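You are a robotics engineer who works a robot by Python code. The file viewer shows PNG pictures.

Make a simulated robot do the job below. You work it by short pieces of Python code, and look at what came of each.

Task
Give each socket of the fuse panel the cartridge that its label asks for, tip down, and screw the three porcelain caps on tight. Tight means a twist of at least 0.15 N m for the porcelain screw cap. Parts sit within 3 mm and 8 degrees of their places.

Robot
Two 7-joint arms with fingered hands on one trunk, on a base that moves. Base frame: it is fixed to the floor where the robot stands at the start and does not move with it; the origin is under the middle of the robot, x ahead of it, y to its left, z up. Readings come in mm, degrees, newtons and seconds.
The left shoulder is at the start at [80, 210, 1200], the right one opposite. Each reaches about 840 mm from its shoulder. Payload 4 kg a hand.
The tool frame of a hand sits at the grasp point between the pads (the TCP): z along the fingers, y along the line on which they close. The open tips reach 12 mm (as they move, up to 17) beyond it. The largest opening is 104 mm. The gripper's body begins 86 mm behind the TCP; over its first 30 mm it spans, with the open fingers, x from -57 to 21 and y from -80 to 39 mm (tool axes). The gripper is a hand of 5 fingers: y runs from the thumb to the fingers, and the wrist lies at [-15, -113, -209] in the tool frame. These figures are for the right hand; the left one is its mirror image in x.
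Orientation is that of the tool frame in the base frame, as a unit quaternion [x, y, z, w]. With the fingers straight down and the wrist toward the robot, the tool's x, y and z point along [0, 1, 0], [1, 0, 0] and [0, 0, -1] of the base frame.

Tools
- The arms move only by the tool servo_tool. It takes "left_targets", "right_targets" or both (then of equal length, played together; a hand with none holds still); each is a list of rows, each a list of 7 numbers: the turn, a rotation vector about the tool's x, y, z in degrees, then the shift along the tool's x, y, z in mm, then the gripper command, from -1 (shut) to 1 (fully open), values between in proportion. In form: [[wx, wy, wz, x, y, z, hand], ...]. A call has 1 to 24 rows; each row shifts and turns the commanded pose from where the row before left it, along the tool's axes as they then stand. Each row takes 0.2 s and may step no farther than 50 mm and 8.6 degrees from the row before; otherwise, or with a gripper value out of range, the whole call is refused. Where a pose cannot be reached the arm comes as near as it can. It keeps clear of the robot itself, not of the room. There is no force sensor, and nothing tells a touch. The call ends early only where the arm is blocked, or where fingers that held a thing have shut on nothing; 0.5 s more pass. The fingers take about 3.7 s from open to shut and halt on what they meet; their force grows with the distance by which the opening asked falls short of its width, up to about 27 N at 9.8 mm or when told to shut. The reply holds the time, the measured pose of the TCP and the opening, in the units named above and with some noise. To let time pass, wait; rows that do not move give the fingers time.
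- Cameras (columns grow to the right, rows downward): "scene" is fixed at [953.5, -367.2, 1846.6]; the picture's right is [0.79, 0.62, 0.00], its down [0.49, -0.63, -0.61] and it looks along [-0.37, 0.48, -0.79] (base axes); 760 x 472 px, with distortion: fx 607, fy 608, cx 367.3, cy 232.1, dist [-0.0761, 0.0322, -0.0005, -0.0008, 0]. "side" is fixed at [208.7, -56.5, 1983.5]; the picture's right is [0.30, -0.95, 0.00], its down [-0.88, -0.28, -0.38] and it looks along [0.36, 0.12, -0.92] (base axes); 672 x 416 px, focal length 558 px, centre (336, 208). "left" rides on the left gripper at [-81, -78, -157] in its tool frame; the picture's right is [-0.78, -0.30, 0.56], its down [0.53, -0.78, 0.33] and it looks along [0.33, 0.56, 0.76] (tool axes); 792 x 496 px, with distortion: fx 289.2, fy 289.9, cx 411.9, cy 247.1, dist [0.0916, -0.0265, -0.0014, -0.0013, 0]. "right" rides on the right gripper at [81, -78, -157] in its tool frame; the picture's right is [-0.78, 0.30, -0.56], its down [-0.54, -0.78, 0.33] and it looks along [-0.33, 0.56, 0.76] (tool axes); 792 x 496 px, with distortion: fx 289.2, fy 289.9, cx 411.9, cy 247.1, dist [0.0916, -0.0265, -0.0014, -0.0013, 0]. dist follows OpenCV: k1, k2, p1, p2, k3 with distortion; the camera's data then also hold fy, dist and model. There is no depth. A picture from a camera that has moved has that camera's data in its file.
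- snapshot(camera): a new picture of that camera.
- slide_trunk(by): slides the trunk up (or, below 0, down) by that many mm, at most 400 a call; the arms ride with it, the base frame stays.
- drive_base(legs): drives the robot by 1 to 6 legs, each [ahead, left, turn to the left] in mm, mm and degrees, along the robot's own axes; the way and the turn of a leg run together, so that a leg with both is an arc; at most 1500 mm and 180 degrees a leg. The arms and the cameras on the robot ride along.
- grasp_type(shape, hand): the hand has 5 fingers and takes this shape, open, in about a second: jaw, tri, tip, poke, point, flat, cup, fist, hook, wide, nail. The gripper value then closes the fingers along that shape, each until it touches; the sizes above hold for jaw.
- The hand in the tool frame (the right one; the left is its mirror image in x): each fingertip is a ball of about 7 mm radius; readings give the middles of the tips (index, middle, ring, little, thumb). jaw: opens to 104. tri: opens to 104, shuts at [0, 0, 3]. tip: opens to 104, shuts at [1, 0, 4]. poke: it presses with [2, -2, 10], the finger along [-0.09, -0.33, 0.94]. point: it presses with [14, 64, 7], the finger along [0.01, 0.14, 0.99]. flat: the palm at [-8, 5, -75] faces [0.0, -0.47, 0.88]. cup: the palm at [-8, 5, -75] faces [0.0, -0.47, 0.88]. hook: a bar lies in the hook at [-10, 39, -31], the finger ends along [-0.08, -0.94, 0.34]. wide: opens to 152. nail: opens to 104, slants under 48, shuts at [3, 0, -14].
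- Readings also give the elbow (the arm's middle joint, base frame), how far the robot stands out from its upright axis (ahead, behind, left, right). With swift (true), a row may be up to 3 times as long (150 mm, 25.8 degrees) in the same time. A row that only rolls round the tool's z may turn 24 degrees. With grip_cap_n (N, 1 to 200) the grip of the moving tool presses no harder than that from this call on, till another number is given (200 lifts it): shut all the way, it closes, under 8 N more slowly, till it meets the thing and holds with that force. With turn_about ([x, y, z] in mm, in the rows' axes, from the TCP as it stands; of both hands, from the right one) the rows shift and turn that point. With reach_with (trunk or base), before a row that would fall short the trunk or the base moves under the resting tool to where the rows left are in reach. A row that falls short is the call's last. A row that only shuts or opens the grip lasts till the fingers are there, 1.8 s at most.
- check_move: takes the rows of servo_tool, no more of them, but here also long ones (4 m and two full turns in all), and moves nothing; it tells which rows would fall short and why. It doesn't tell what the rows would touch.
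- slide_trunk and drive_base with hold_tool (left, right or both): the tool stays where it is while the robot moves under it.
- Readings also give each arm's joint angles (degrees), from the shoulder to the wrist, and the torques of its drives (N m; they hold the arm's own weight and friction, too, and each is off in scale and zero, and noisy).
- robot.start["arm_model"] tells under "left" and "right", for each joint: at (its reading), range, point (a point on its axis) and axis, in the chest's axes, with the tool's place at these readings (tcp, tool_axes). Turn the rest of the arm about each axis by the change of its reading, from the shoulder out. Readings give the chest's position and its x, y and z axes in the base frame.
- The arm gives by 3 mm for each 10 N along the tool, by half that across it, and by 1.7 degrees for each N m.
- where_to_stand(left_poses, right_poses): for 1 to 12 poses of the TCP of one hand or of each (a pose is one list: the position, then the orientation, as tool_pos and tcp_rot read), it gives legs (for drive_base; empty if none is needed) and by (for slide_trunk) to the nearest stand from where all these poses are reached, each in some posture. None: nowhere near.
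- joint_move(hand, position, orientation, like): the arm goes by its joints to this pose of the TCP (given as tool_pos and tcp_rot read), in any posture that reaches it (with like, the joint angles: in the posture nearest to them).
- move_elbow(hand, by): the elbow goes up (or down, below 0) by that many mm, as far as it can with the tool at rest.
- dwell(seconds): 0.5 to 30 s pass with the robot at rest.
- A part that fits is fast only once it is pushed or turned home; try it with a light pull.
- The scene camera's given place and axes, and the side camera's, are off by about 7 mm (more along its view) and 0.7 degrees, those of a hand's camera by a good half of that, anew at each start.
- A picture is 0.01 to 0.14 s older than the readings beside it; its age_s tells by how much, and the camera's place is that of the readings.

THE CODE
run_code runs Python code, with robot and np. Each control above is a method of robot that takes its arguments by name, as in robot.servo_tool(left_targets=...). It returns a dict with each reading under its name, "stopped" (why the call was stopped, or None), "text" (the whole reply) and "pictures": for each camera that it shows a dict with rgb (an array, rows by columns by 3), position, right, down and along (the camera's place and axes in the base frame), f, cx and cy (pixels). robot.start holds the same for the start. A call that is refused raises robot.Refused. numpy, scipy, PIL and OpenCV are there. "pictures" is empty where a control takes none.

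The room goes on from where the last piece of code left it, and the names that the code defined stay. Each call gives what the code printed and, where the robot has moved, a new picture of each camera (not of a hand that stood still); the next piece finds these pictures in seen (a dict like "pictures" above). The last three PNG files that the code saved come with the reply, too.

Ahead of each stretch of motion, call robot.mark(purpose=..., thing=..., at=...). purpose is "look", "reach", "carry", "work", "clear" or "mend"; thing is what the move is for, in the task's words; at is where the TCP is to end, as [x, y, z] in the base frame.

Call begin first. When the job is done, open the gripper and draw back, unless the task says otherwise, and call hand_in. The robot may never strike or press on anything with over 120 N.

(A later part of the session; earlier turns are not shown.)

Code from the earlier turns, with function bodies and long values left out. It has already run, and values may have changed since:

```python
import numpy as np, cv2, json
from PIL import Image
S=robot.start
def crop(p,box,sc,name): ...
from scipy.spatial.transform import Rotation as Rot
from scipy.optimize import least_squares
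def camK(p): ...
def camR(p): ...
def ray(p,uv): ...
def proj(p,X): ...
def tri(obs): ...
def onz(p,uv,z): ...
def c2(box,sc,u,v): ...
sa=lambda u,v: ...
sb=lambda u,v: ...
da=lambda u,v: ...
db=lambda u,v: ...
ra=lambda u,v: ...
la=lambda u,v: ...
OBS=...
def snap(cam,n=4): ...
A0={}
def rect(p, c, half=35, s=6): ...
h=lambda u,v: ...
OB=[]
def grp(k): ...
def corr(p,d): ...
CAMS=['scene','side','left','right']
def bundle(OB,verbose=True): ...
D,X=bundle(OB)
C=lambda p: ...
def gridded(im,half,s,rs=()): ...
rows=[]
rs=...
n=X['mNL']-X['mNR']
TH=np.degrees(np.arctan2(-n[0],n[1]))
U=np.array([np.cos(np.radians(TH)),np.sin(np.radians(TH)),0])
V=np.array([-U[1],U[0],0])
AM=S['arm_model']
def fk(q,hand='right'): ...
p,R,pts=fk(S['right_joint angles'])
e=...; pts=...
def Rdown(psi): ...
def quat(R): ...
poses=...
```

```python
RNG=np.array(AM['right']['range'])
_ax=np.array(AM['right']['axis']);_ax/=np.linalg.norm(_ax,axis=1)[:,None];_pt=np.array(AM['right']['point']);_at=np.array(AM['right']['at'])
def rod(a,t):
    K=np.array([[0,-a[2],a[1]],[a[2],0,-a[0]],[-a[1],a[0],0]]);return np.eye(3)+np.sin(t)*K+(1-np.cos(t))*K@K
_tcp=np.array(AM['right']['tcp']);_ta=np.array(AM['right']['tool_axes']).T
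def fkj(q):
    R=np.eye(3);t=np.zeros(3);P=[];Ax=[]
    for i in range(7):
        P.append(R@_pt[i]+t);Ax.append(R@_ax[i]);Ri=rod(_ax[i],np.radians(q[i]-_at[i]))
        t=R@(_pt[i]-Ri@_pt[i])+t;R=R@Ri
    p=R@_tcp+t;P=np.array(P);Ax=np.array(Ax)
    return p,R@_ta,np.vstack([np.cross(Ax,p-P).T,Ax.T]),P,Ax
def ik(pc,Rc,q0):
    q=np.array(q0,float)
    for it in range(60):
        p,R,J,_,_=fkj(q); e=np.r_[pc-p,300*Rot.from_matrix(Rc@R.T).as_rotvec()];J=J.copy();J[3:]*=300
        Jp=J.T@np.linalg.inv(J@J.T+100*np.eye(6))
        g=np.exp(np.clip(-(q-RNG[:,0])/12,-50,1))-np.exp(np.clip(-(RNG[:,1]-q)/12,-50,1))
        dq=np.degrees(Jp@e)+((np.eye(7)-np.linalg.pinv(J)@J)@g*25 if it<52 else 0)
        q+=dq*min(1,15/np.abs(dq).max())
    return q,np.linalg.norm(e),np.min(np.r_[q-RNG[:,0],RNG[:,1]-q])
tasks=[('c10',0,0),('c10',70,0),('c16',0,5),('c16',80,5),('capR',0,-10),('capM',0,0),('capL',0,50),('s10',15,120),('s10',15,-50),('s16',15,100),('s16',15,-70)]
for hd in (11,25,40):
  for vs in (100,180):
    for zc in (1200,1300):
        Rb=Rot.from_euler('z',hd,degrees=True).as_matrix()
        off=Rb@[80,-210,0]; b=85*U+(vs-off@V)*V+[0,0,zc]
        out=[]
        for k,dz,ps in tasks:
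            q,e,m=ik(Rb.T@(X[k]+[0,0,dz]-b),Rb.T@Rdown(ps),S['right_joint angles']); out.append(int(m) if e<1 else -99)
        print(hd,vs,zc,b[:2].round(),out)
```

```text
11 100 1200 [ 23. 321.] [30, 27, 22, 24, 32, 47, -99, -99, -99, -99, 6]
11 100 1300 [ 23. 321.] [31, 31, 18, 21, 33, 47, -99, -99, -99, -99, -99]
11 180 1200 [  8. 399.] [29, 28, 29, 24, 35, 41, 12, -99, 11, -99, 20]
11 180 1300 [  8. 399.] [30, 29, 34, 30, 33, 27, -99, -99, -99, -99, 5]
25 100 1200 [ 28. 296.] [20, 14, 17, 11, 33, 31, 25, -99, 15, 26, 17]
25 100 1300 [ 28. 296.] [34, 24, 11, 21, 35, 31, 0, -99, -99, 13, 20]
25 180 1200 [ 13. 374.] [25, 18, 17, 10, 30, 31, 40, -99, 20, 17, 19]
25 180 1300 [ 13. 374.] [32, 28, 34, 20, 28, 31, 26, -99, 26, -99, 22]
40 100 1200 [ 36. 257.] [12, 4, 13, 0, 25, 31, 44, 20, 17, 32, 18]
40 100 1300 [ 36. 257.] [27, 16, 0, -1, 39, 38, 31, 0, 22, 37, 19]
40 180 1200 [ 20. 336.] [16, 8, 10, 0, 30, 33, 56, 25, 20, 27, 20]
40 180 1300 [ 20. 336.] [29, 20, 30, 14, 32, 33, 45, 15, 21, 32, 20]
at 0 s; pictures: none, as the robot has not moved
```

```python
LAST=dict(S); LOG=[]
def upd(r):
    global LAST
    LAST=r; LOG.append({k:v for k,v in r.items() if k not in('pictures',)}); return r
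def pose(r=None):
    r=r or LAST
    return np.array(r['right_tool_pos'],float),Rot.from_quat(r['right_tcp_rot']).as_matrix()
def yaw(R): return np.degrees(np.arctan2(R[1,1],R[0,1]))
def G(mm): return float(np.clip(mm/52-1,-1,1))
def show(r=None):
    r=r or LAST;p,R=pose(r)
    print('t',r['time'],'stopped',r['stopped'],'pos',p,'yaw %.2f'%yaw(R),'tilt',np.degrees(R[:2,2]),'open',r['right_opening'])
    print(' tips',np.array(r['right_fingertips']).tolist());print(' q',np.array(r['right_joint angles']),'tau',np.array(r['right_joint torques']),'chest',np.array(r['chest position']))
def torows(poses,gs,start=None):
    p,R=start or pose();rows=[]
    for (p2,R2),g in zip(poses,gs):
        rows.append([*np.degrees(Rot.from_matrix(R.T@R2).as_rotvec()),*(R.T@(p2-p)),g]);p,R=p2,R2
    return [[float(v) for v in r] for r in rows]
def path(wps,step=40,astep=7.5,rad=40,start=None,nmin=1):
    # wps: [x,y,z,yaw]; rounded corners, eased ends
    p,R=start or pose(); w=step/astep
    W=np.array([[*p,yaw(R)]]+[list(a) for a in wps],float); pts=[W[0]]
    for i in range(1,len(W)-1):
        a,b,c=W[i-1:i+2]; la_,lc=np.linalg.norm((a-b)[:3]),np.linalg.norm((c-b)[:3])
        a2=b+(a-b)*min(.5,rad/max(la_,1e-6));c2_=b+(c-b)*min(.5,rad/max(lc,1e-6))
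        for t in np.linspace(0,1,12): pts.append((1-t)**2*a2+2*t*(1-t)*b+t*t*c2_)
    pts.append(W[-1]);pts=np.array(pts);d=np.diff(pts,axis=0)
    s=np.r_[0,np.cumsum(np.maximum(np.linalg.norm(d[:,:3],axis=1),np.abs(d[:,3])*w)+1e-9)]
    n=nmin
    while True:
        v=np.minimum(1,np.minimum(np.arange(n)+.7,np.arange(n)[::-1]+.5)/3)
        if v.sum()*step>=s[-1]: break
        n+=1
    ss=np.cumsum(v)/v.sum()*s[-1]
    Q=np.stack([np.interp(ss,s,pts[:,j]) for j in range(4)],1)
    return [(q[:3],Rdown(q[3])) for q in Q]
def go(wps,g,step=40,astep=7.5,rad=40,nmin=1,check=True,**kw):
    ps=path(wps,step,astep,rad,nmin=nmin); rows=torows(ps,[g]*len(ps))
    assert len(rows)<=24,len(rows)
    if check:
        c=robot.check_move(right_targets=rows); print('check:',c['text'][:300])
        if check=='only': return c
    r=upd(robot.servo_tool(right_targets=rows,**kw)); show(r); return r
robot.mark(purpose='reach',thing='10 A cartridge',at=[572,-140,914])
r=upd(robot.grasp_type(shape='tri',hand='right'));show()
c=go([[568,-150,1010,11],[572,-139,960,11]],G(46),check='only');print({k:v for k,v in c.items() if k!='pictures'})
```

```text
t 0.9 stopped None pos [ 521.1 -388.2 1127.8] yaw -0.08 tilt [0.   0.16] open 102.3
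 tips [[7.9, 58.6, 3.3], [-8.8, 58.4, 4.4], [-25.0, -8.0, -49.3], [-35.7, -8.8, -55.9], [0.1, -59.2, 1.7]]
 q [ 67.6  85.3 -54.5  87.9  72.9 -89.3  13.5] tau [ 0.01 12.61  4.91  1.32 -0.17  0.73 -0.09] chest [   2.6   -0.9 1200. ]
check: every row is in reach
right fingertips at the last pose, as now bent (base frame): [[628.0, -120.0, 956.0], [632.0, -137.0, 955.0], [569.0, -165.0, 1009.0], [570.0, -176.0, 1015.0], [514.0, -151.0, 957.0]]
{'stopped': None, 'text': 'every row is in reach\nright fingertips at the last pose, as now bent (base frame): [[628.0, -120.0, 956.0], [632.0, -137.0, 955.0], [569.0, -165.0, 1009.0], [570.0, -176.0, 1015.0], [514.0, -151.0, 957.0]]', 'every row is in reach': '', 'right fingertips at the last pose, as now bent (base frame)': [[628.0, -120.0, 956.0], [632.0, -137.0, 955.0], [569.0, -165.0, 1009.0], [570.0, -176.0, 1015.0], [514.0, -151.0, 957.0]]}
at 1 s; pictures: scene, side
```

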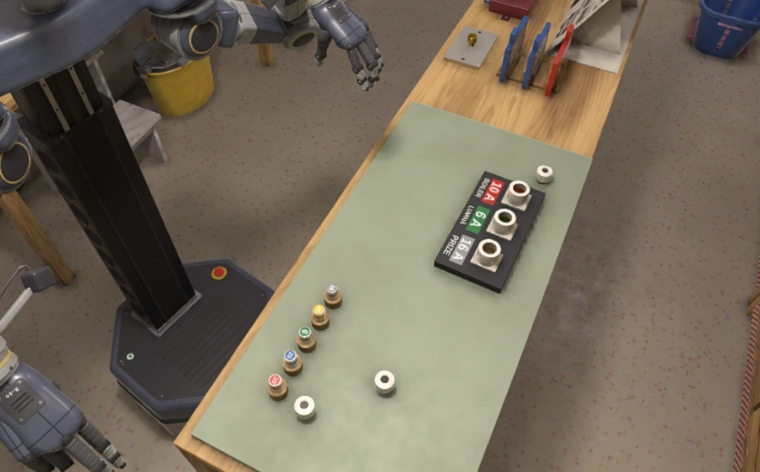

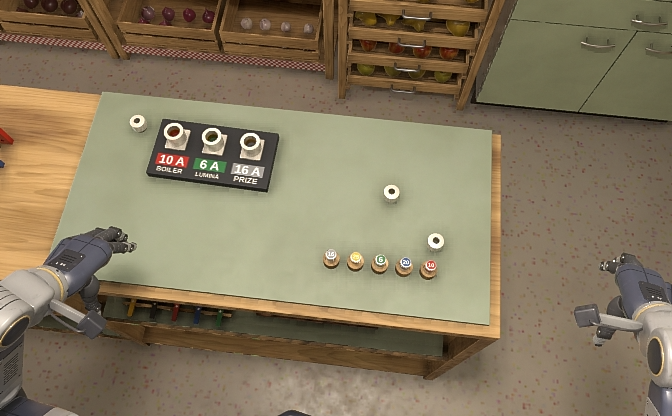

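```python
r=go([[568,-150,1010,11],[572,-140,955,11]],G(44),check=False)
H1,_=snap('right',4); H1s,_=snap('side',3); H1c,_=snap('scene',3); H1r=LAST
print(H1['position'],r['pictures']['right']['position'])
def circ(c,r,R=np.eye(3),n=72):
    a=np.linspace(0,2*np.pi,n);return np.array(c)+(np.stack([np.cos(a),np.sin(a),0*a],1)*r)@R.T
def over(p,curves,box,sc,name,pts=()):
    im=np.array(Image.fromarray(p['rgb']).crop(box).resize(((box[2]-box[0])*sc,(box[3]-box[1])*sc),Image.BICUBIC))
    f=lambda X:((proj(p,X)-box[:2]+.5)*sc-.5)
    for c in curves: cv2.polylines(im,[(np.clip(f(c),-1e4,1e4)*16).astype(np.int32)],False,(255,0,255),1,cv2.LINE_AA,4)
    for x in pts: cv2.drawMarker(im,tuple(int(v) for v in f(x)[0].round()),(0,255,255),cv2.MARKER_CROSS,10)
    if name: Image.fromarray(im).save(name)
    return im
RAD={'c':11,'cap':17,'s':22}
def tipsW(r=None):
    r=r or LAST;p,R=pose(r);return np.array(r['right_fingertips'])@R.T+p
def ball(p,c,r=7):
    v=c-p['position'];v/=np.linalg.norm(v);a=np.cross(v,[0,0,1.]);a/=np.linalg.norm(a);return circ(c,r,np.stack([a,np.cross(v,a),v],1))
p=C(H1)
_=over(p,[circ(X[k],RAD[grp(k)]) for k in ['c10','c20','c6','c25','c16','capR','capM']]+[ball(p,t) for t in tipsW()[[0,1,4]]],(0,0,600,450),2,'a.png')
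```

```text
t 4.2 stopped None pos [ 570.4 -138.4  953.6] yaw 10.87 tilt [ 0.02 -0.16] open 42.8
 tips [[9.7, 28.7, 3.6], [-9.2, 29.4, 3.7], [-24.6, -7.0, -54.5], [-36.0, -8.5, -62.6], [0.3, -29.9, 3.0]]
 q [ 40.   69.4 -77.1  93.   46.9 -73.5  37.9] tau [-0.09 11.81  5.55  2.63 -0.33  0.54 -0.11] chest [   2.2    0.6 1198.9]
Traceback (most recent call last):
  File "code9", line 4, in <module>
    print(H1['position'],r['pictures']['right']['position'])
                         ~~~~~~~~~~~~~^^^^^^^^^
KeyError: 'right'
at 4 s; pictures: scene, right, side
```

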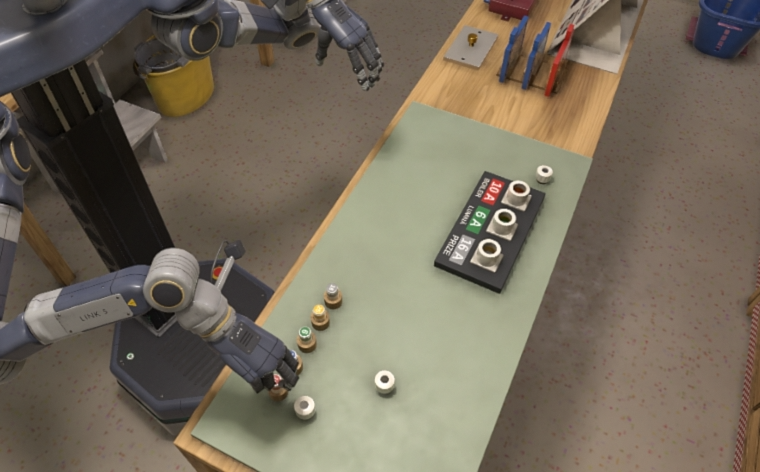

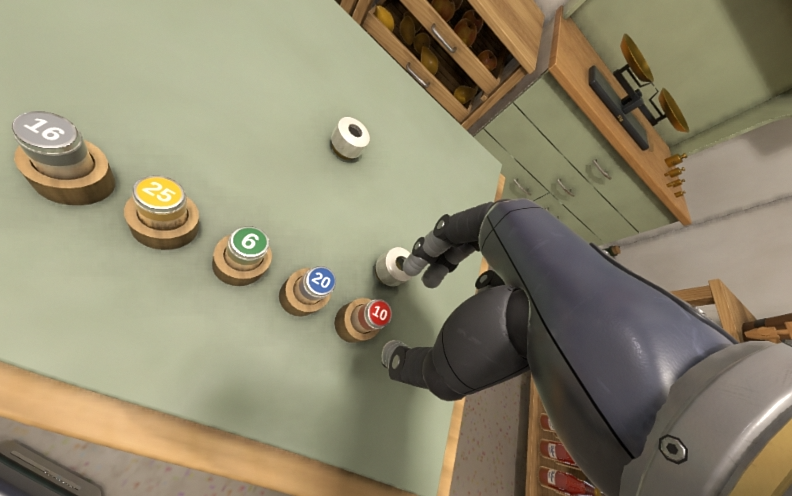

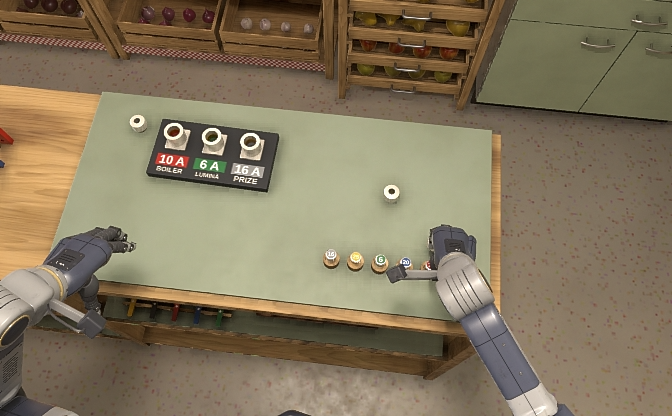

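```python
def circ(c,r,R=np.eye(3),n=72):
    a=np.linspace(0,2*np.pi,n);return np.array(c)+(np.stack([np.cos(a),np.sin(a),0*a],1)*r)@R.T
def over(p,curves,box,sc,name,pts=()):
    im=np.array(Image.fromarray(p['rgb']).crop(box).resize(((box[2]-box[0])*sc,(box[3]-box[1])*sc),Image.BICUBIC))
    f=lambda X:((proj(p,X)-box[:2]+.5)*sc-.5)
    for c in curves: cv2.polylines(im,[(np.clip(f(c),-1e4,1e4)*16).astype(np.int32)],False,(255,0,255),1,cv2.LINE_AA,4)
    for x in pts: cv2.drawMarker(im,tuple(int(v) for v in f(x)[0].round()),(0,255,255),cv2.MARKER_CROSS,10)
    if name: Image.fromarray(im).save(name)
    return im
RAD={'c':11,'cap':17,'s':22}
def tipsW(r=None):
    r=r or LAST;p,R=pose(r);return np.array(r['right_fingertips'])@R.T+p
def ball(p,c,r=7):
    v=c-p['position'];v/=np.linalg.norm(v);a=np.cross(v,[0,0,1.]);a/=np.linalg.norm(a);return circ(c,r,np.stack([a,np.cross(v,a),v],1))
p=C(H1)
cs=[circ(X[k],RAD[grp(k)]) for k in ['c10','c20','c6','c25','c16','capR','capM']]+[ball(p,t) for t in tipsW()[[0,1,4]]]
_=over(p,cs,(270,100,470,390),5,'a.png')
_=over(p,cs,(0,100,280,300),5,'b.png')
for rr,pp in ((S,A0['right']),(H1r,H1)):
    t,R=pose(rr);print(R.T@(pp['position']-t),(R.T@camR(pp)).T.round(4).tolist())
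```

```text
[  80.74  -77.21 -157.47] [[-0.7737, 0.2987, -0.5587], [-0.5374, -0.7766, 0.3289], [-0.3357, 0.5547, 0.7613]]
[  79.18  -76.9  -157.8 ] [[-0.7753, 0.2956, -0.5581], [-0.5354, -0.7764, 0.3325], [-0.335, 0.5566, 0.7602]]
at 4 s; pictures: a.png, b.png
```

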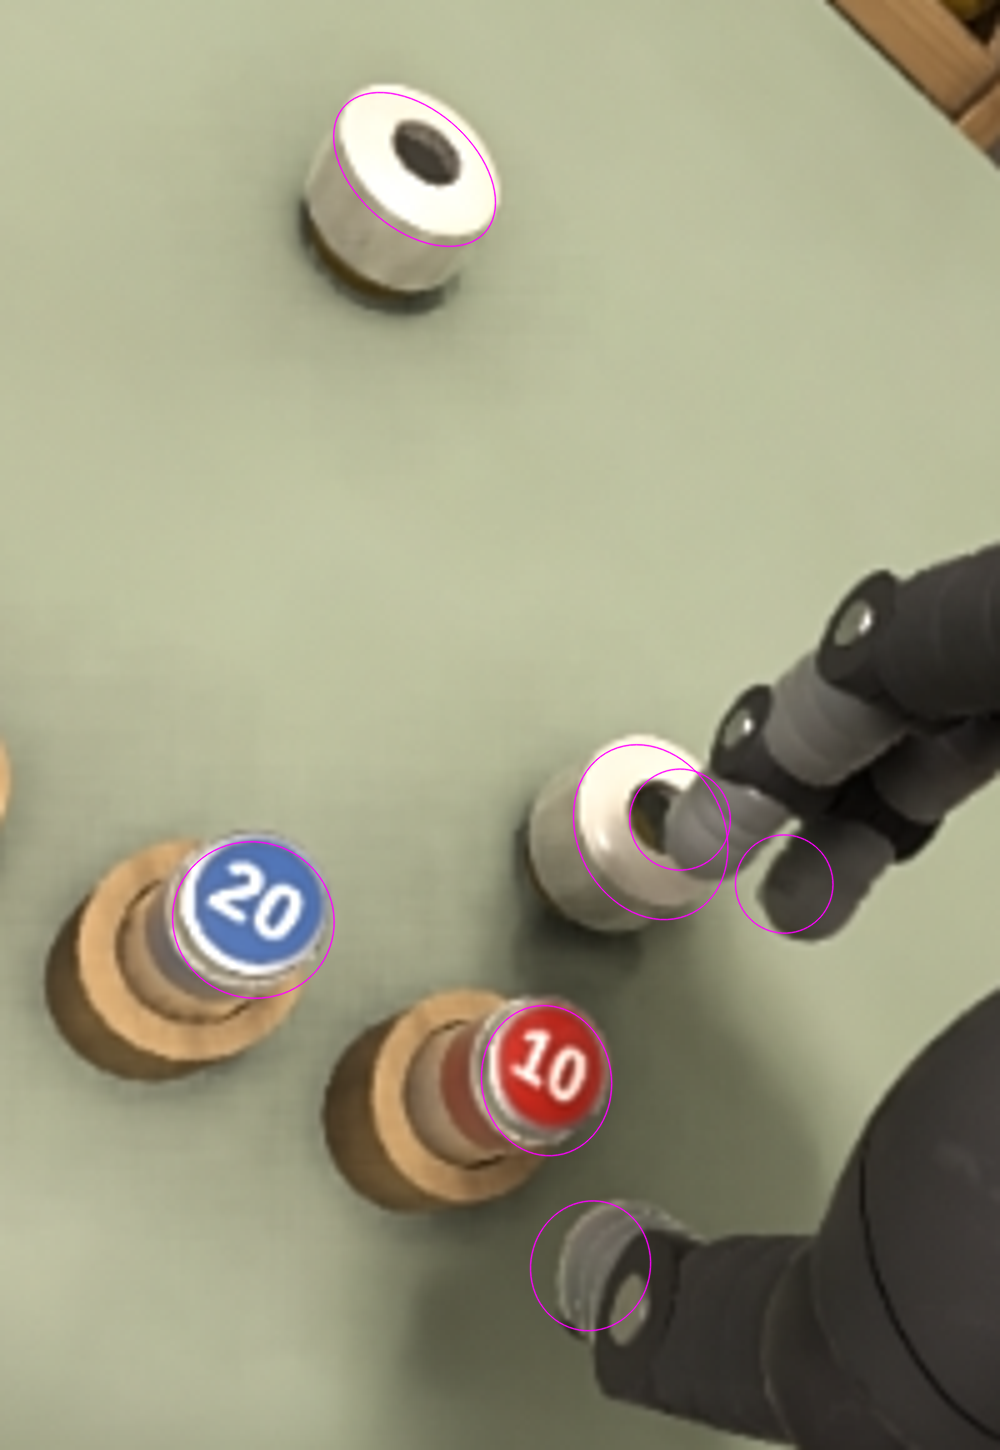

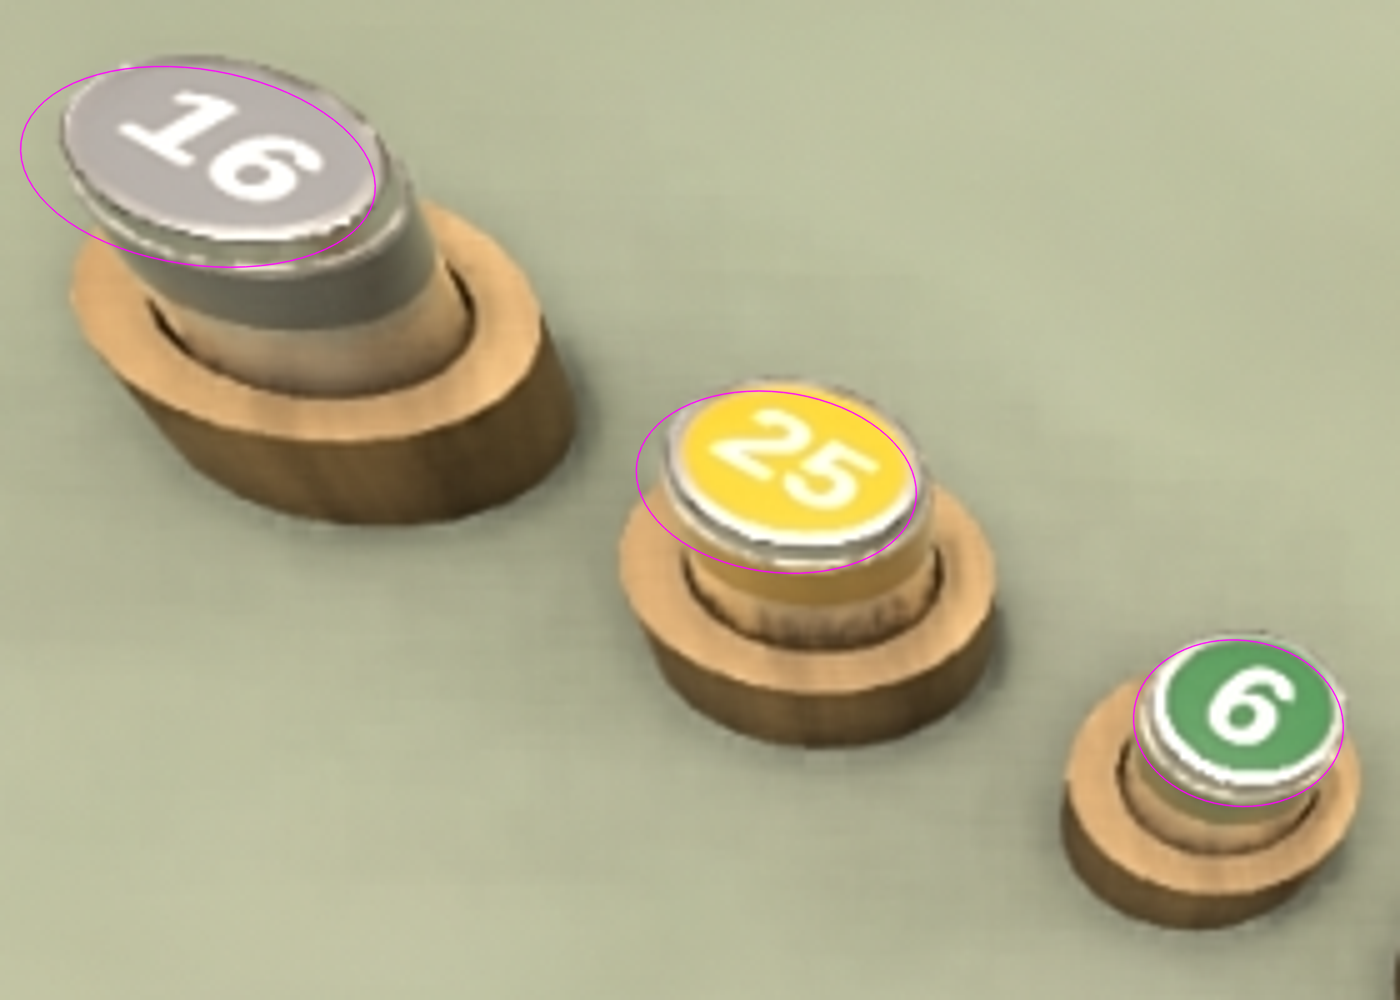

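```python
from scipy.ndimage import map_coordinates, gaussian_filter1d
def fitc(p,c,r0,feat,sign=-1,w=3,arc=None,fixr=False,it=3,R=np.eye(3)):
    # feat: function of rgb -> scalar; sign -1: falls outward
    F=feat(p['rgb'].astype(float)); c=np.array(c,float); r=r0
    a=np.radians(np.arange(0,360,5) if arc is None else np.concatenate([np.arange(x,y,4) for x,y in arc]))
    dirs=np.stack([np.cos(a),np.sin(a),0*a],1)
    for i in range(it):
        ww=w if i==0 else max(w/2,1.2)
        rr=np.arange(r-ww,r+ww,.1); Xs=c+(dirs[:,None]*rr[None,:,None])@R.T
        uv=proj(p,Xs.reshape(-1,3)); v=map_coordinates(F,[uv[:,1],uv[:,0]],order=3,mode='nearest').reshape(len(a),-1)
        g=sign*gaussian_filter1d(v,3,axis=1,order=1,mode='nearest'); j=g.argmax(1); st=g.max(1)
        ok=(st>0.35*np.percentile(st,75))&(j>1)&(j<len(rr)-2)
        E=dirs[ok,:2]*rr[j[ok]][:,None]
        s=least_squares(lambda x:np.r_[np.linalg.norm(E-x[:2],axis=1)-(r0 if fixr else x[2]),1e-3*(x[2]-r0)],[0,0,r],loss='cauchy',f_scale=.25)
        c=c+R@np.r_[s.x[:2],0]; r=s.x[2]
    return c,r,np.median(np.abs(s.fun)),int(ok.sum())
lum=lambda I:I.mean(2)
FE={'c10':lambda I:I[...,0]-I[...,1],'c20':lambda I:I[...,2]-I[...,0],'c6':lambda I:I[...,1]-I[...,0],'c25':lambda I:I[...,0]-I[...,2],'c16':lambda I:-I.mean(2)}
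def setobs(k,pic,Xw,s):
    global OB
    OB=[o for o in OB if not(o[0]==k and o[1] is pic)]+[(k,pic,proj(C(pic),Xw)[0],s)]
def grp(k):
    if k.startswith('cap'): return 'cap'
    return k[0]
init={'c16':c2((0,100),5,222,143),'c25':c2((0,100),5,794,459),'c6':c2((0,100),5,1250,705),'c20':c2((270,100),5,258,902),'c10':c2((270,100),5,552,1067),'wM':c2((270,100),5,427,152)}
ims=[]
for pic,ks in ((H1,list(init)),(A0['right'],['c10','c20','wM','wR'])):
  for k in ks:
    p=C(pic)
    c0=X[k] if k in X else X['cap'+k[1]]+[0,0,1.5]
    if pic is H1: c0=onz(p,init[k],c0[2])
    c,r_,e,n=fitc(p,c0,9 if k[0]=='c' else 7,FE.get(k,lambda I:-I.mean(2)),w=1.5)
    print(k,c,round(r_,2),round(e,2),n); setobs(k,pic,c,.3); ims.append(gridded(rect(p,c,15,10),15,10,[r_]))
for cam in('side','scene'):
  for k in ('wM','wR','wL'):
    c,r_,e,n=fitc(C(A0[cam]),X['cap'+k[1]]+[0,0,1.5],7,lum,1,w=3);print(cam,k,c,round(r_,2),round(e,2),n);setobs(k,A0[cam],c,.25)
for cam in('side','scene','left'):
  for k in ('s10','s6','s16'):
    c,r_,e,n=fitc(C(A0[cam]),X[k],13.3,lum,1,w=3);print(cam,k,c,round(r_,2),round(e,2),n)
Image.fromarray(np.vstack([np.hstack(ims[:5]),np.hstack(ims[5:])])).save('a.png')
D,X=bundle(OB)
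print([np.linalg.norm(X[a]-X[b]) for a,b in [('c10','c20'),('c20','c6'),('c6','c25'),('c25','c16'),('s10','s16')]])
```

```text
c16 [536.85  56.83 912.07] 9.64 0.12 60
c25 [545.79   7.68 912.07] 8.91 0.01 72
c6 [555.21 -41.39 912.07] 8.83 0.1 72
c20 [564.83 -90.4  912.07] 8.84 0.0 72
c10 [ 574.28 -139.38  912.07] 8.91 0.09 72
wM [714.91 -21.34 892.56] 7.18 0.1 72
c10 [ 572.63 -140.22  912.07] 8.85 0.09 72
c20 [562.98 -91.36 912.07] 8.85 0.09 72
wM [712.09 -22.03 892.56] 7.17 0.1 72
wR [ 633.27 -138.32  892.56] 7.16 0.01 72
side wM [712.   -21.91 892.56] 6.72 0.16 72
side wR [ 633.32 -139.06  892.56] 6.69 0.11 72
side wL [703.32 572.12 892.56] 6.78 0.1 72
scene wM [710.59 -21.82 892.56] 6.94 0.1 72
scene wR [ 632.02 -138.58  892.56] 7.02 0.11 72
scene wL [702.44 573.62 892.56] 6.88 0.18 72
side s10 [690.77 468.43 920.22] 13.51 0.2 72
side s6 [704.86 384.77 920.22] 13.47 0.19 72
side s16 [719.04 300.81 920.22] 13.51 0.2 72
scene s10 [690.94 468.89 920.22] 13.37 0.1 72
scene s6 [704.73 384.68 920.22] 13.55 0.1 72
scene s16 [718.96 300.69 920.22] 13.65 0.1 72
left s10 [694.65 469.58 920.22] 13.01 0.08 72
left s6 [708.64 385.47 920.22] 12.97 0.11 72
left s16 [722.48 300.94 920.22] 13.08 0.15 72
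cost 25.22017026909795 152 max 3.1619587845328536
scene [-1.15 -4.28 -5.23 -0.04 -0.    1.08] [3.21 3.47 3.53 0.17 0.17 0.17]
side [ 1.29  0.7   3.46  0.1  -0.05  0.01] [3.12 3.36 3.04 0.18 0.16 0.15]
left [-0.91  0.84 -1.09  0.1  -0.25  0.76] [2.   1.9  2.61 0.2  0.19 0.17]
right [-2.32 -0.69  1.42  0.16 -0.    0.27] [1.9  1.72 2.81 0.18 0.11 0.08]
c10 [ 571.6  -138.26  912.26] [2.48 1.89 2.76]
c16 [534.67  58.06 912.26] [2.36 1.81 2.76]
c20 [562.22 -89.27 912.26] [2.45 1.86 2.76]
c25 [543.54   8.91 912.26] [2.39 1.82 2.76]
c6 [552.82 -40.19 912.26] [2.42 1.83 2.76]
capL [706.13 573.   891.35] [3.15 3.14 2.9 ]
capM [711.26 -20.35 891.35] [2.76 2.02 2.9 ]
capR [ 632.   -136.74  891.35] [2.61 1.96 2.9 ]
mFL [769.12 702.44 861.97] [3.77 4.39 3.54]
mFR [ 947.46 -198.01  861.97] [4.58 2.71 3.54]
mNL [331.71 618.04 861.97] [2.73 3.77 3.54]
mNR [ 505.06 -283.03  861.97] [2.63 2.07 3.54]
pFL [733.68 526.27 881.41] [3.38 3.32 3.08]
pFR [777.41 261.01 881.41] [3.23 2.54 3.08]
pNL [597.86 504.09 881.41] [3.08 3.1  3.08]
pNR [641.27 238.28 881.41] [2.88 2.29 3.08]
s10 [693.26 470.27 920.55] [2.96 2.67 2.86]
s16 [720.96 301.99 920.55] [2.88 2.28 2.86]
s6 [707.26 385.94 920.55] [2.91 2.45 2.86]
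wL [706.28 573.47 894.28] [3.12 3.07 2.82]
wM [711.29 -20.88 894.28] [2.75 2.   2.82]
wR [ 631.95 -137.09  894.28] [2.6  1.96 2.82]
[np.float64(49.8834735213571), np.float64(49.97601454638205), np.float64(49.96825697179421), np.float64(49.93547498891703), np.float64(170.55080377713514)]
at 4 s; pictures: a.png
```

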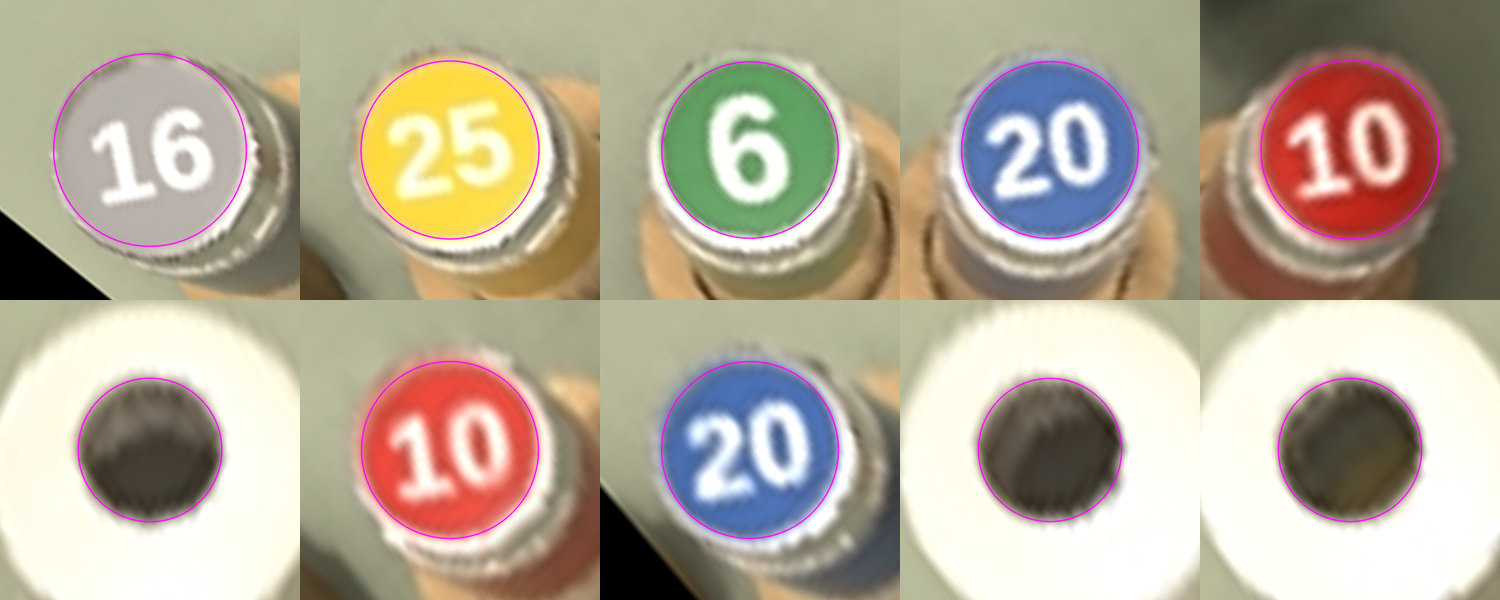

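```python
TC=np.array([80.8,-77.5,-157.3]); RC=Rdown(0).T@camR(A0['right'])
def posec(pic):
    R=camR(pic)@RC.T; return np.array(pic['position'])-R@TC,R
print(posec(H1)[0],yaw(posec(H1)[1]))
t,R=posec(H1); tw=np.array(H1r['right_fingertips'])@R.T+t
KN=[(H1,tw[0],c2((270,100),5,715,830),2.),(H1,tw[1],c2((270,100),5,811,891),2.),(H1,tw[4],c2((270,100),5,618,1268),2.)]
def bundle(OB,verbose=True):
    names=sorted({o[0] for o in OB}); gs=sorted({grp(k) for k in names})
    X0={k:X[k] if k in X else tri([(o[1],o[2]) for o in OB if o[0]==k])[0] for k in names}
    x0=np.r_[np.concatenate([D[c] for c in CAMS]),np.concatenate([X0[k][:2] for k in names]),[np.mean([X0[k][2] for k in names if grp(k)==g]) for g in gs]]
    pics=[];
    for o in OB:
        if not any(o[1] is p for p in pics): pics.append(o[1])
    by=[(p,[o for o in OB if o[1] is p]) for p in pics]
    def un(x):
        D={c:x[6*i:6*i+6] for i,c in enumerate(CAMS)}
        Z=dict(zip(gs,x[24+2*len(names):]))
        return D,{k:np.r_[x[24+2*i:26+2*i],Z[grp(k)]] for i,k in enumerate(names)}
    def f(x):
        D,X=un(x); r=[]
        for p,os in by: r.append(((proj(corr(p,D[p['cam']]),[X[o[0]] for o in os])-[o[2] for o in os])/np.array([o[3] for o in os])[:,None]).ravel())
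        for p,Xw,uv,s in KN: r.append((proj(corr(p,D[p['cam']]),Xw)[0]-uv)/s)
        for c in CAMS:
            s=np.array([4,4,7,.45,.45,.45])*(1 if c in('scene','side') else .6)
            r.append(D[c]/s)
        return np.concatenate(r)
    s=least_squares(f,x0,loss='soft_l1',f_scale=2); D_,X_=un(s.x)
    sd=np.sqrt(np.diag(np.linalg.inv(s.jac.T@s.jac))); Ds,Xs=un(sd)
    if verbose:
        print('cost',s.cost,len(s.fun),'max',np.abs(s.fun).max())
        print(D_['right'],Ds['right'])
        for k in names:
            if k[0] in 'csw' and k[:3]!='cap': print(k,X_[k],Xs[k])
    return D_,X_
OB=[(o[0],o[1],o[2],1.5) if (o[0]=='c16' and o[1] is H1) else o for o in OB]
D,X=bundle(OB)
tgt=X['c10']+[0,0,-4.5]
robot.mark(purpose='reach',thing='10 A cartridge',at=tgt.tolist())
r=go([[*tgt,11]],G(44),step=20,check=False)
H2,_=snap('right',4);H2r=LAST;print(tgt,posec(H2)[0],yaw(posec(H2)[1]))
p=C(H2)
_=over(p,[circ(X[k],8.85) for k in ['c10','c20','c6']]+[ball(p,t) for t in tipsW()[[0,1,4]]],(320,220,500,400),6,'a.png')
```

```text
[ 571.78 -139.92  954.42] 10.857694760740145
cost 23.743986686026183 158 max 2.521276741474911
[-1.94 -2.94  2.42  0.19 -0.07  0.27] [0.82 1.03 2.38 0.18 0.11 0.07]
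c10 [ 573.9  -137.09  912.14] [1.48 1.13 2.3 ]
c16 [536.35  59.2  912.14] [1.52 1.   2.3 ]
c20 [564.5  -88.03 912.14] [1.48 1.09 2.3 ]
c25 [545.71  10.23 912.14] [1.47 1.02 2.3 ]
c6 [555.06 -38.92 912.14] [1.47 1.04 2.3 ]
s10 [695.03 472.1  920.69] [2.4  1.83 2.44]
s16 [722.89 303.62 920.69] [2.19 1.4  2.44]
s6 [709.11 387.66 920.69] [2.29 1.59 2.44]
wL [708.   575.55 894.27] [2.61 2.17 2.34]
wM [713.58 -19.5  894.27] [1.81 1.12 2.34]
wR [ 634.27 -135.89  894.27] [1.6  1.17 2.34]
t 6.0 stopped None pos [ 575.1 -138.9  909.3] yaw 10.87 tilt [ 0.02 -0.16] open 42.9
 tips [[9.7, 28.7, 3.6], [-9.2, 29.4, 3.7], [-24.6, -7.0, -54.5], [-36.0, -8.5, -62.6], [0.3, -29.9, 3.0]]
 q [ 40.5  64.9 -81.4  90.4  42.5 -67.9  38.1] tau [ 0.42 10.87  5.25  3.48 -0.51  0.66 -0.02] chest [   2.2    0.7 1199.2]
[ 573.9  -137.09  907.64] [ 575.46 -140.02  909.17] 10.851015147604937
at 6 s; pictures: scene, right, side, a.png
```

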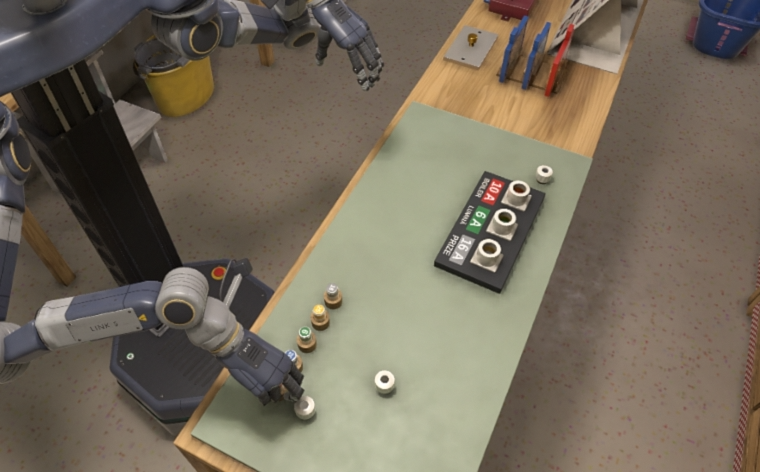

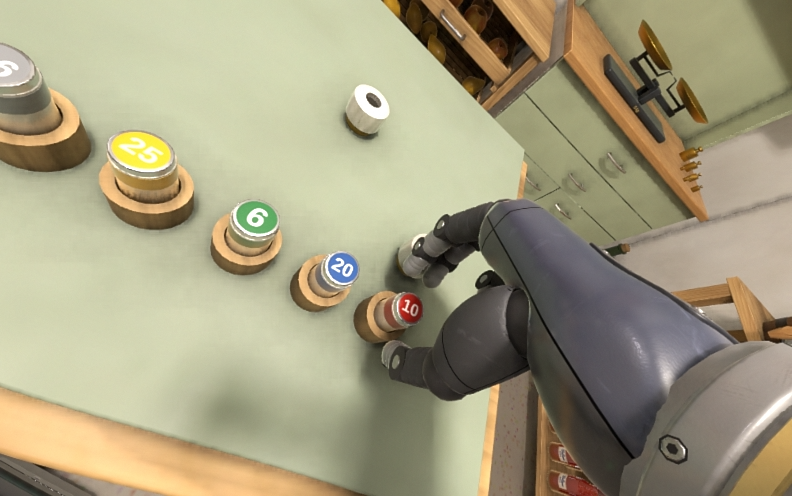

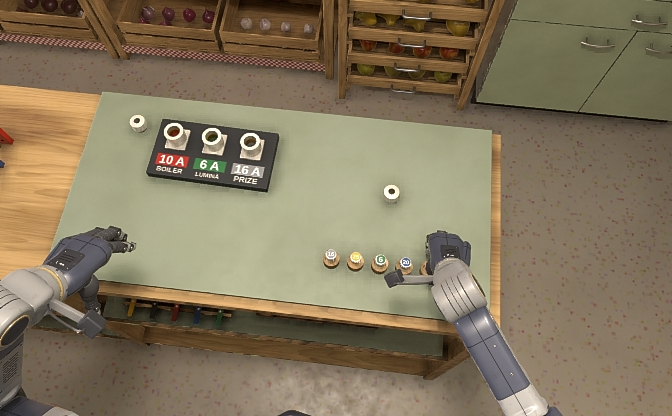

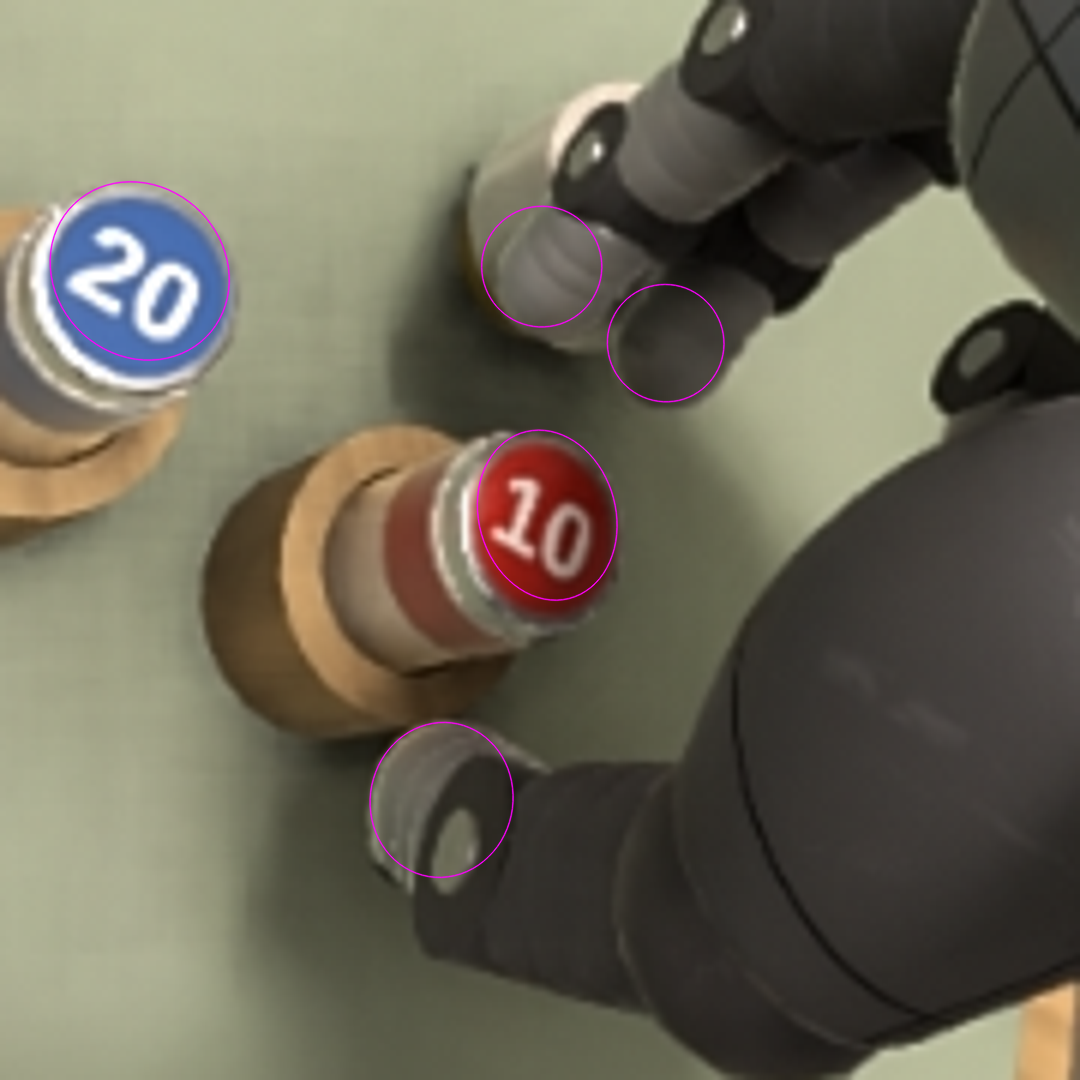

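```python
def atpose(pic,t,R):
    q=dict(pic); q['position']=t+R@TC; q['right'],q['down'],q['along']=(R@RC).T; return q
for pic,rr,cm in ((H1,H1r,[572,-140,955]),(H2,H2r,[575.5,-138.7,909.04])):
    t,R=posec(pic)
    Rch=np.array(rr['chest axes']).T; pf,Rf,_=fk(rr['right_joint angles'])
    print('cam',t,'read',pose(rr)[0],'fk',Rch@pf+rr['chest position'],'tilt',np.degrees(R[:2,2]),np.degrees((Rch@Rf)[:2,2]))
    p=C(atpose(pic,np.array(cm),R))
    for k in ['c10','c20','c6','c25']:
        c,r_,e,n=fitc(p,X[k],8.85,FE[k],w=3);print(k,c,c-X[k],round(r_,2),R.T@(c-cm))
```

```text
cam [ 571.78 -139.92  954.42] read [ 570.4 -138.4  953.6] fk [ 569.96 -139.24  955.12] tilt [ 0.2  -0.17] [ 0.16 -0.3 ]
c10 [ 574.28 -137.3   912.14] [ 0.38 -0.21  0.  ] 8.94 [ 2.38  2.63 42.86]
c20 [564.96 -88.15 912.14] [ 0.47 -0.12  0.  ] 8.88 [52.4   2.73 42.68]
c6 [555.46 -38.92 912.14] [ 0.4  -0.01  0.  ] 8.87 [102.53   2.67  42.5 ]
c25 [546.17  10.43 912.14] [0.47 0.2  0.  ] 8.96 [152.75   2.85  42.32]
cam [ 575.46 -140.02  909.17] read [ 575.1 -138.9  909.3] fk [ 573.55 -138.2   910.24] tilt [ 0.12 -0.24] [ 0.11 -0.16]
c10 [ 572.28 -136.05  912.14] [-1.62  1.04  0.  ] 8.86 [ 3.2  -2.65 -3.11]
c20 [563.03 -87.51 912.14] [-1.47  0.53  0.  ] 8.83 [52.61 -2.61 -3.34]
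c6 [553.65 -38.79 912.14] [-1.41  0.13  0.  ] 8.8 [102.23  -2.65  -3.56]
c25 [544.37  10.02 912.14] [-1.34 -0.21  0.  ] 8.91 [151.9   -2.57  -3.78]
at 6 s; pictures: none, as the robot has not moved
```

```python
def rows(rs,**kw):
    r=upd(robot.servo_tool(right_targets=[[float(v) for v in a] for a in rs],**kw));show(r);return r
r=rows([[0,0,0,2.8,-2.4,1.0,-1],[0,0,0,0,0,0,-1],[0,0,0,0,0,0,-1],[0,0,0,0,0,0,-1]],grip_cap_n=12)
H3,_=snap('right',4);H3r=LAST
t,R=posec(H3);print(t)
p=C(H3)
for k in ['c10','c20','c6','c25']:
    c,r_,e,n=fitc(p,X[k],8.85,FE[k],w=3);print(k,c,c-X[k],round(r_,2),R.T@(c-t))
tw=np.array(LAST['right_fingertips'])@R.T+t
_=over(p,[circ(X[k],8.85) for k in ['c10','c20','c6']]+[ball(p,t) for t in tw[[0,1,4]]],(320,220,500,400),6,'a.png')
```

```text
t 7.2 stopped None pos [ 573.1 -136.9  908.7] yaw 10.87 tilt [ 0.02 -0.16] open 13.9
 tips [[9.3, 15.9, 3.7], [-9.0, 13.8, 4.0], [-24.6, -7.0, -54.5], [-36.0, -8.5, -62.6], [-0.2, -18.0, 3.8]]
 q [ 40.6  64.6 -81.6  91.   42.  -68.2  38.5] tau [-0.12 11.32  4.86  3.36 -0.38  0.62 -0.04] chest [   2.2    0.7 1199.2]
[ 572.15 -137.45  907.49]
c10 [ 571.86 -136.43  912.14] [-2.05  0.66  0.  ] 8.76 [ 1.04 -0.1  -4.65]
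c20 [562.49 -88.   912.14] [-2.01  0.04  0.  ] 8.81 [50.37 -0.14 -4.8 ]
c6 [553.16 -39.42 912.14] [-1.9 -0.5  0. ] 8.77 [99.83 -0.11 -4.95]
c25 [543.93   9.26 912.14] [-1.78 -0.97  0.  ] 8.91 [149.38   0.03  -5.11]
at 7 s; pictures: scene, right, side, a.png
```

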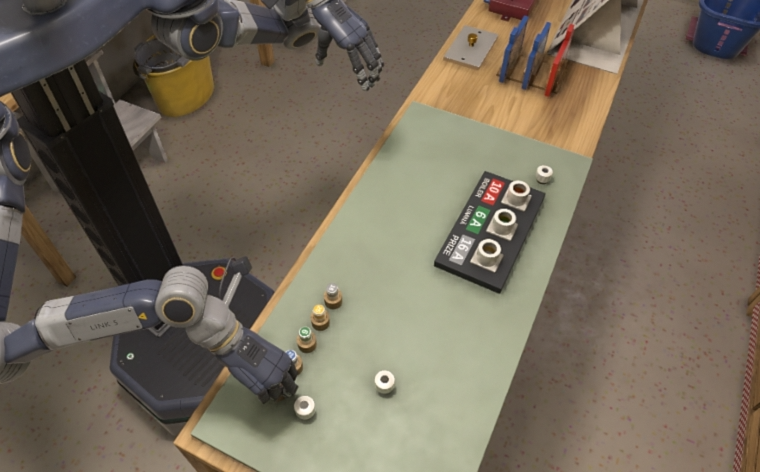

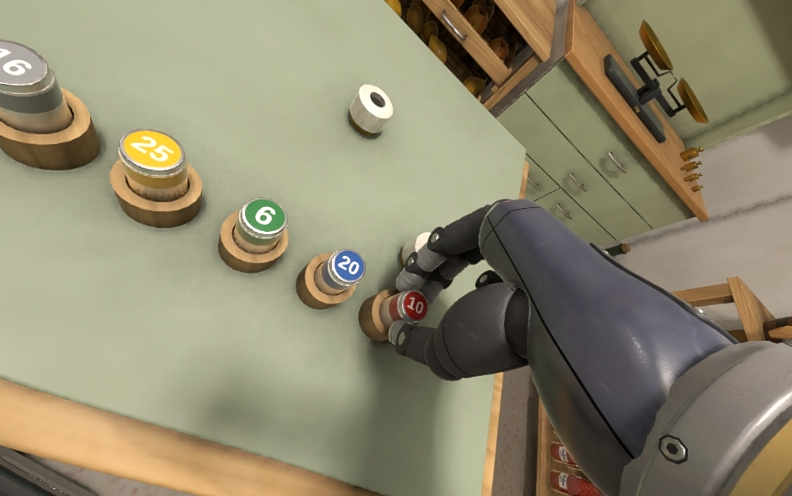

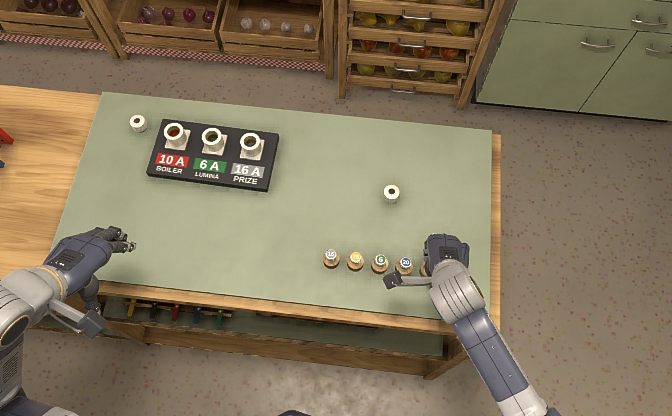

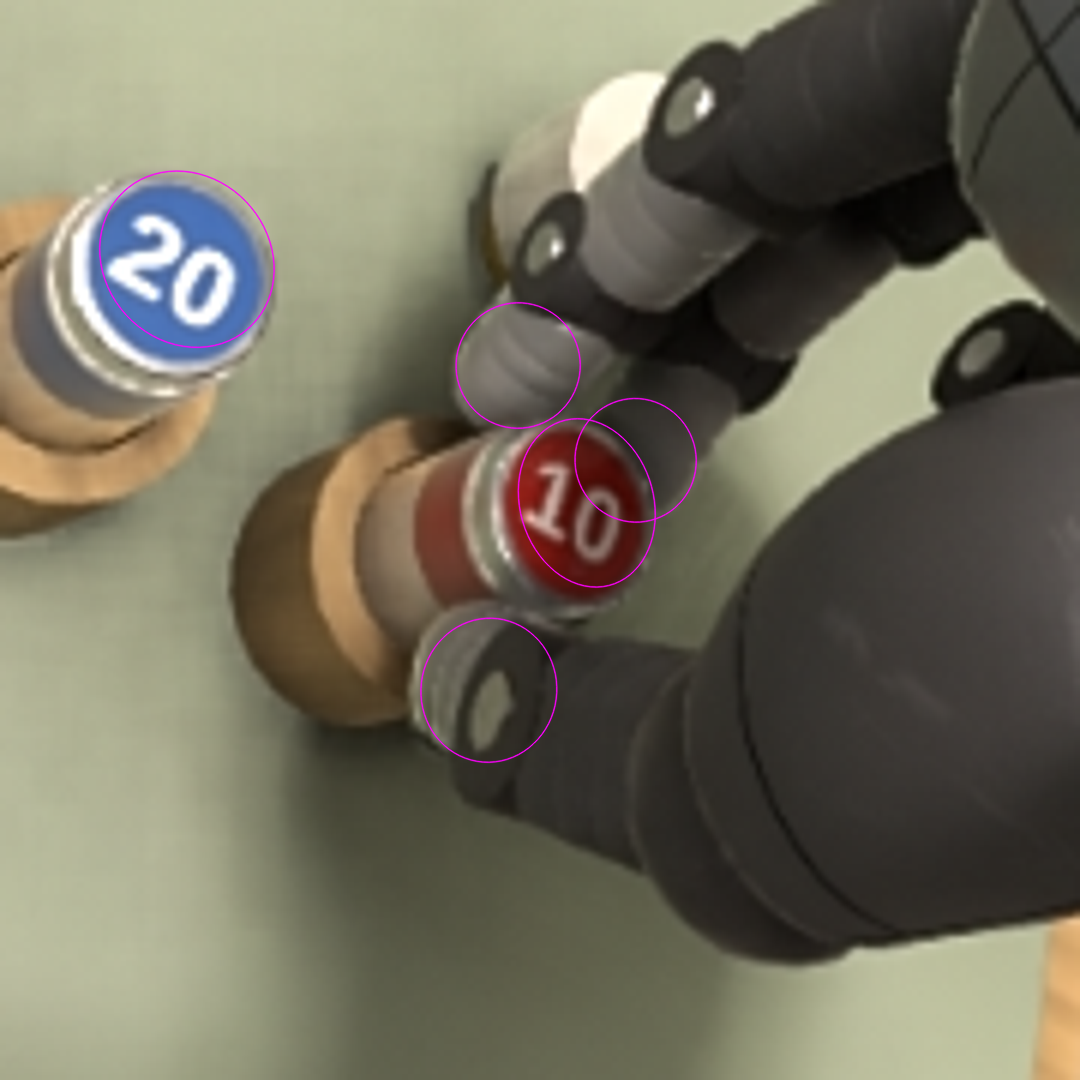

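```python
for nm,uv in (('bucket',(185,115)),('leg',(266,65)),('stool',(165,160)),('leg2',(68,283))): print(nm,onz(C(A0['scene']),uv,0))
CMD=(np.array([572.6,-136.4,908.0]),Rdown(11))
def go(wps,g,step=40,astep=7.5,rad=40,nmin=1,check=True,**kw):
    global CMD
    ps=path(wps,step,astep,rad,start=CMD,nmin=nmin); rs=torows(ps,[g]*len(ps),start=CMD)
    assert len(rs)<=24,len(rs)
    if check:
        c=robot.check_move(right_targets=rs); print(len(rs),'check:',c['text'].split('right fingertips')[0][:400])
        if check=='only' or not c['text'].startswith('every row is in reach'): return None
    r=upd(robot.servo_tool(right_targets=rs,**kw)); CMD=ps[-1]; show(r); return r
robot.mark(purpose='carry',thing='10 A cartridge',at=[695,472,930])
r=go([[572.6,-136.4,985,11],[595,-150,1015,11]],-1,step=30,rad=25)
H4,_=snap('right',4);H4r=LAST
t,R=posec(H4);p=C(H4)
top=t+R@[1,0,-4.4]
_=over(p,[circ(top,8.85),circ(top-[0,0,4],11),circ(top-[0,0,38],11),circ(top-[0,0,50],4)],(320,240,470,370),7,'a.png')
```

```text
bucket [-991.92  784.64    0.  ]
leg [-941.92 1272.27    0.  ]
stool [-846.57  538.21    0.  ]
leg2 [-659.03 -101.23    0.  ]
7 check: every row is in reach

t 9.0 stopped None pos [ 595.  -148.8 1014.6] yaw 11.03 tilt [-0.16 -0.02] open 13.6
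 tips [[9.4, 17.1, 3.9], [-9.2, 12.5, 1.3], [-25.7, -4.4, -66.6], [-37.4, -5.4, -71.4], [-0.4, -13.1, 2.9]]
 q [ 37.5  77.2 -70.5  87.4  55.4 -77.3  33.2] tau [ 0.63 12.04  5.53  2.22 -0.49  0.65 -0.04] chest [   2.4    0.7 1199.4]
at 9 s; pictures: scene, right, side, a.png
```

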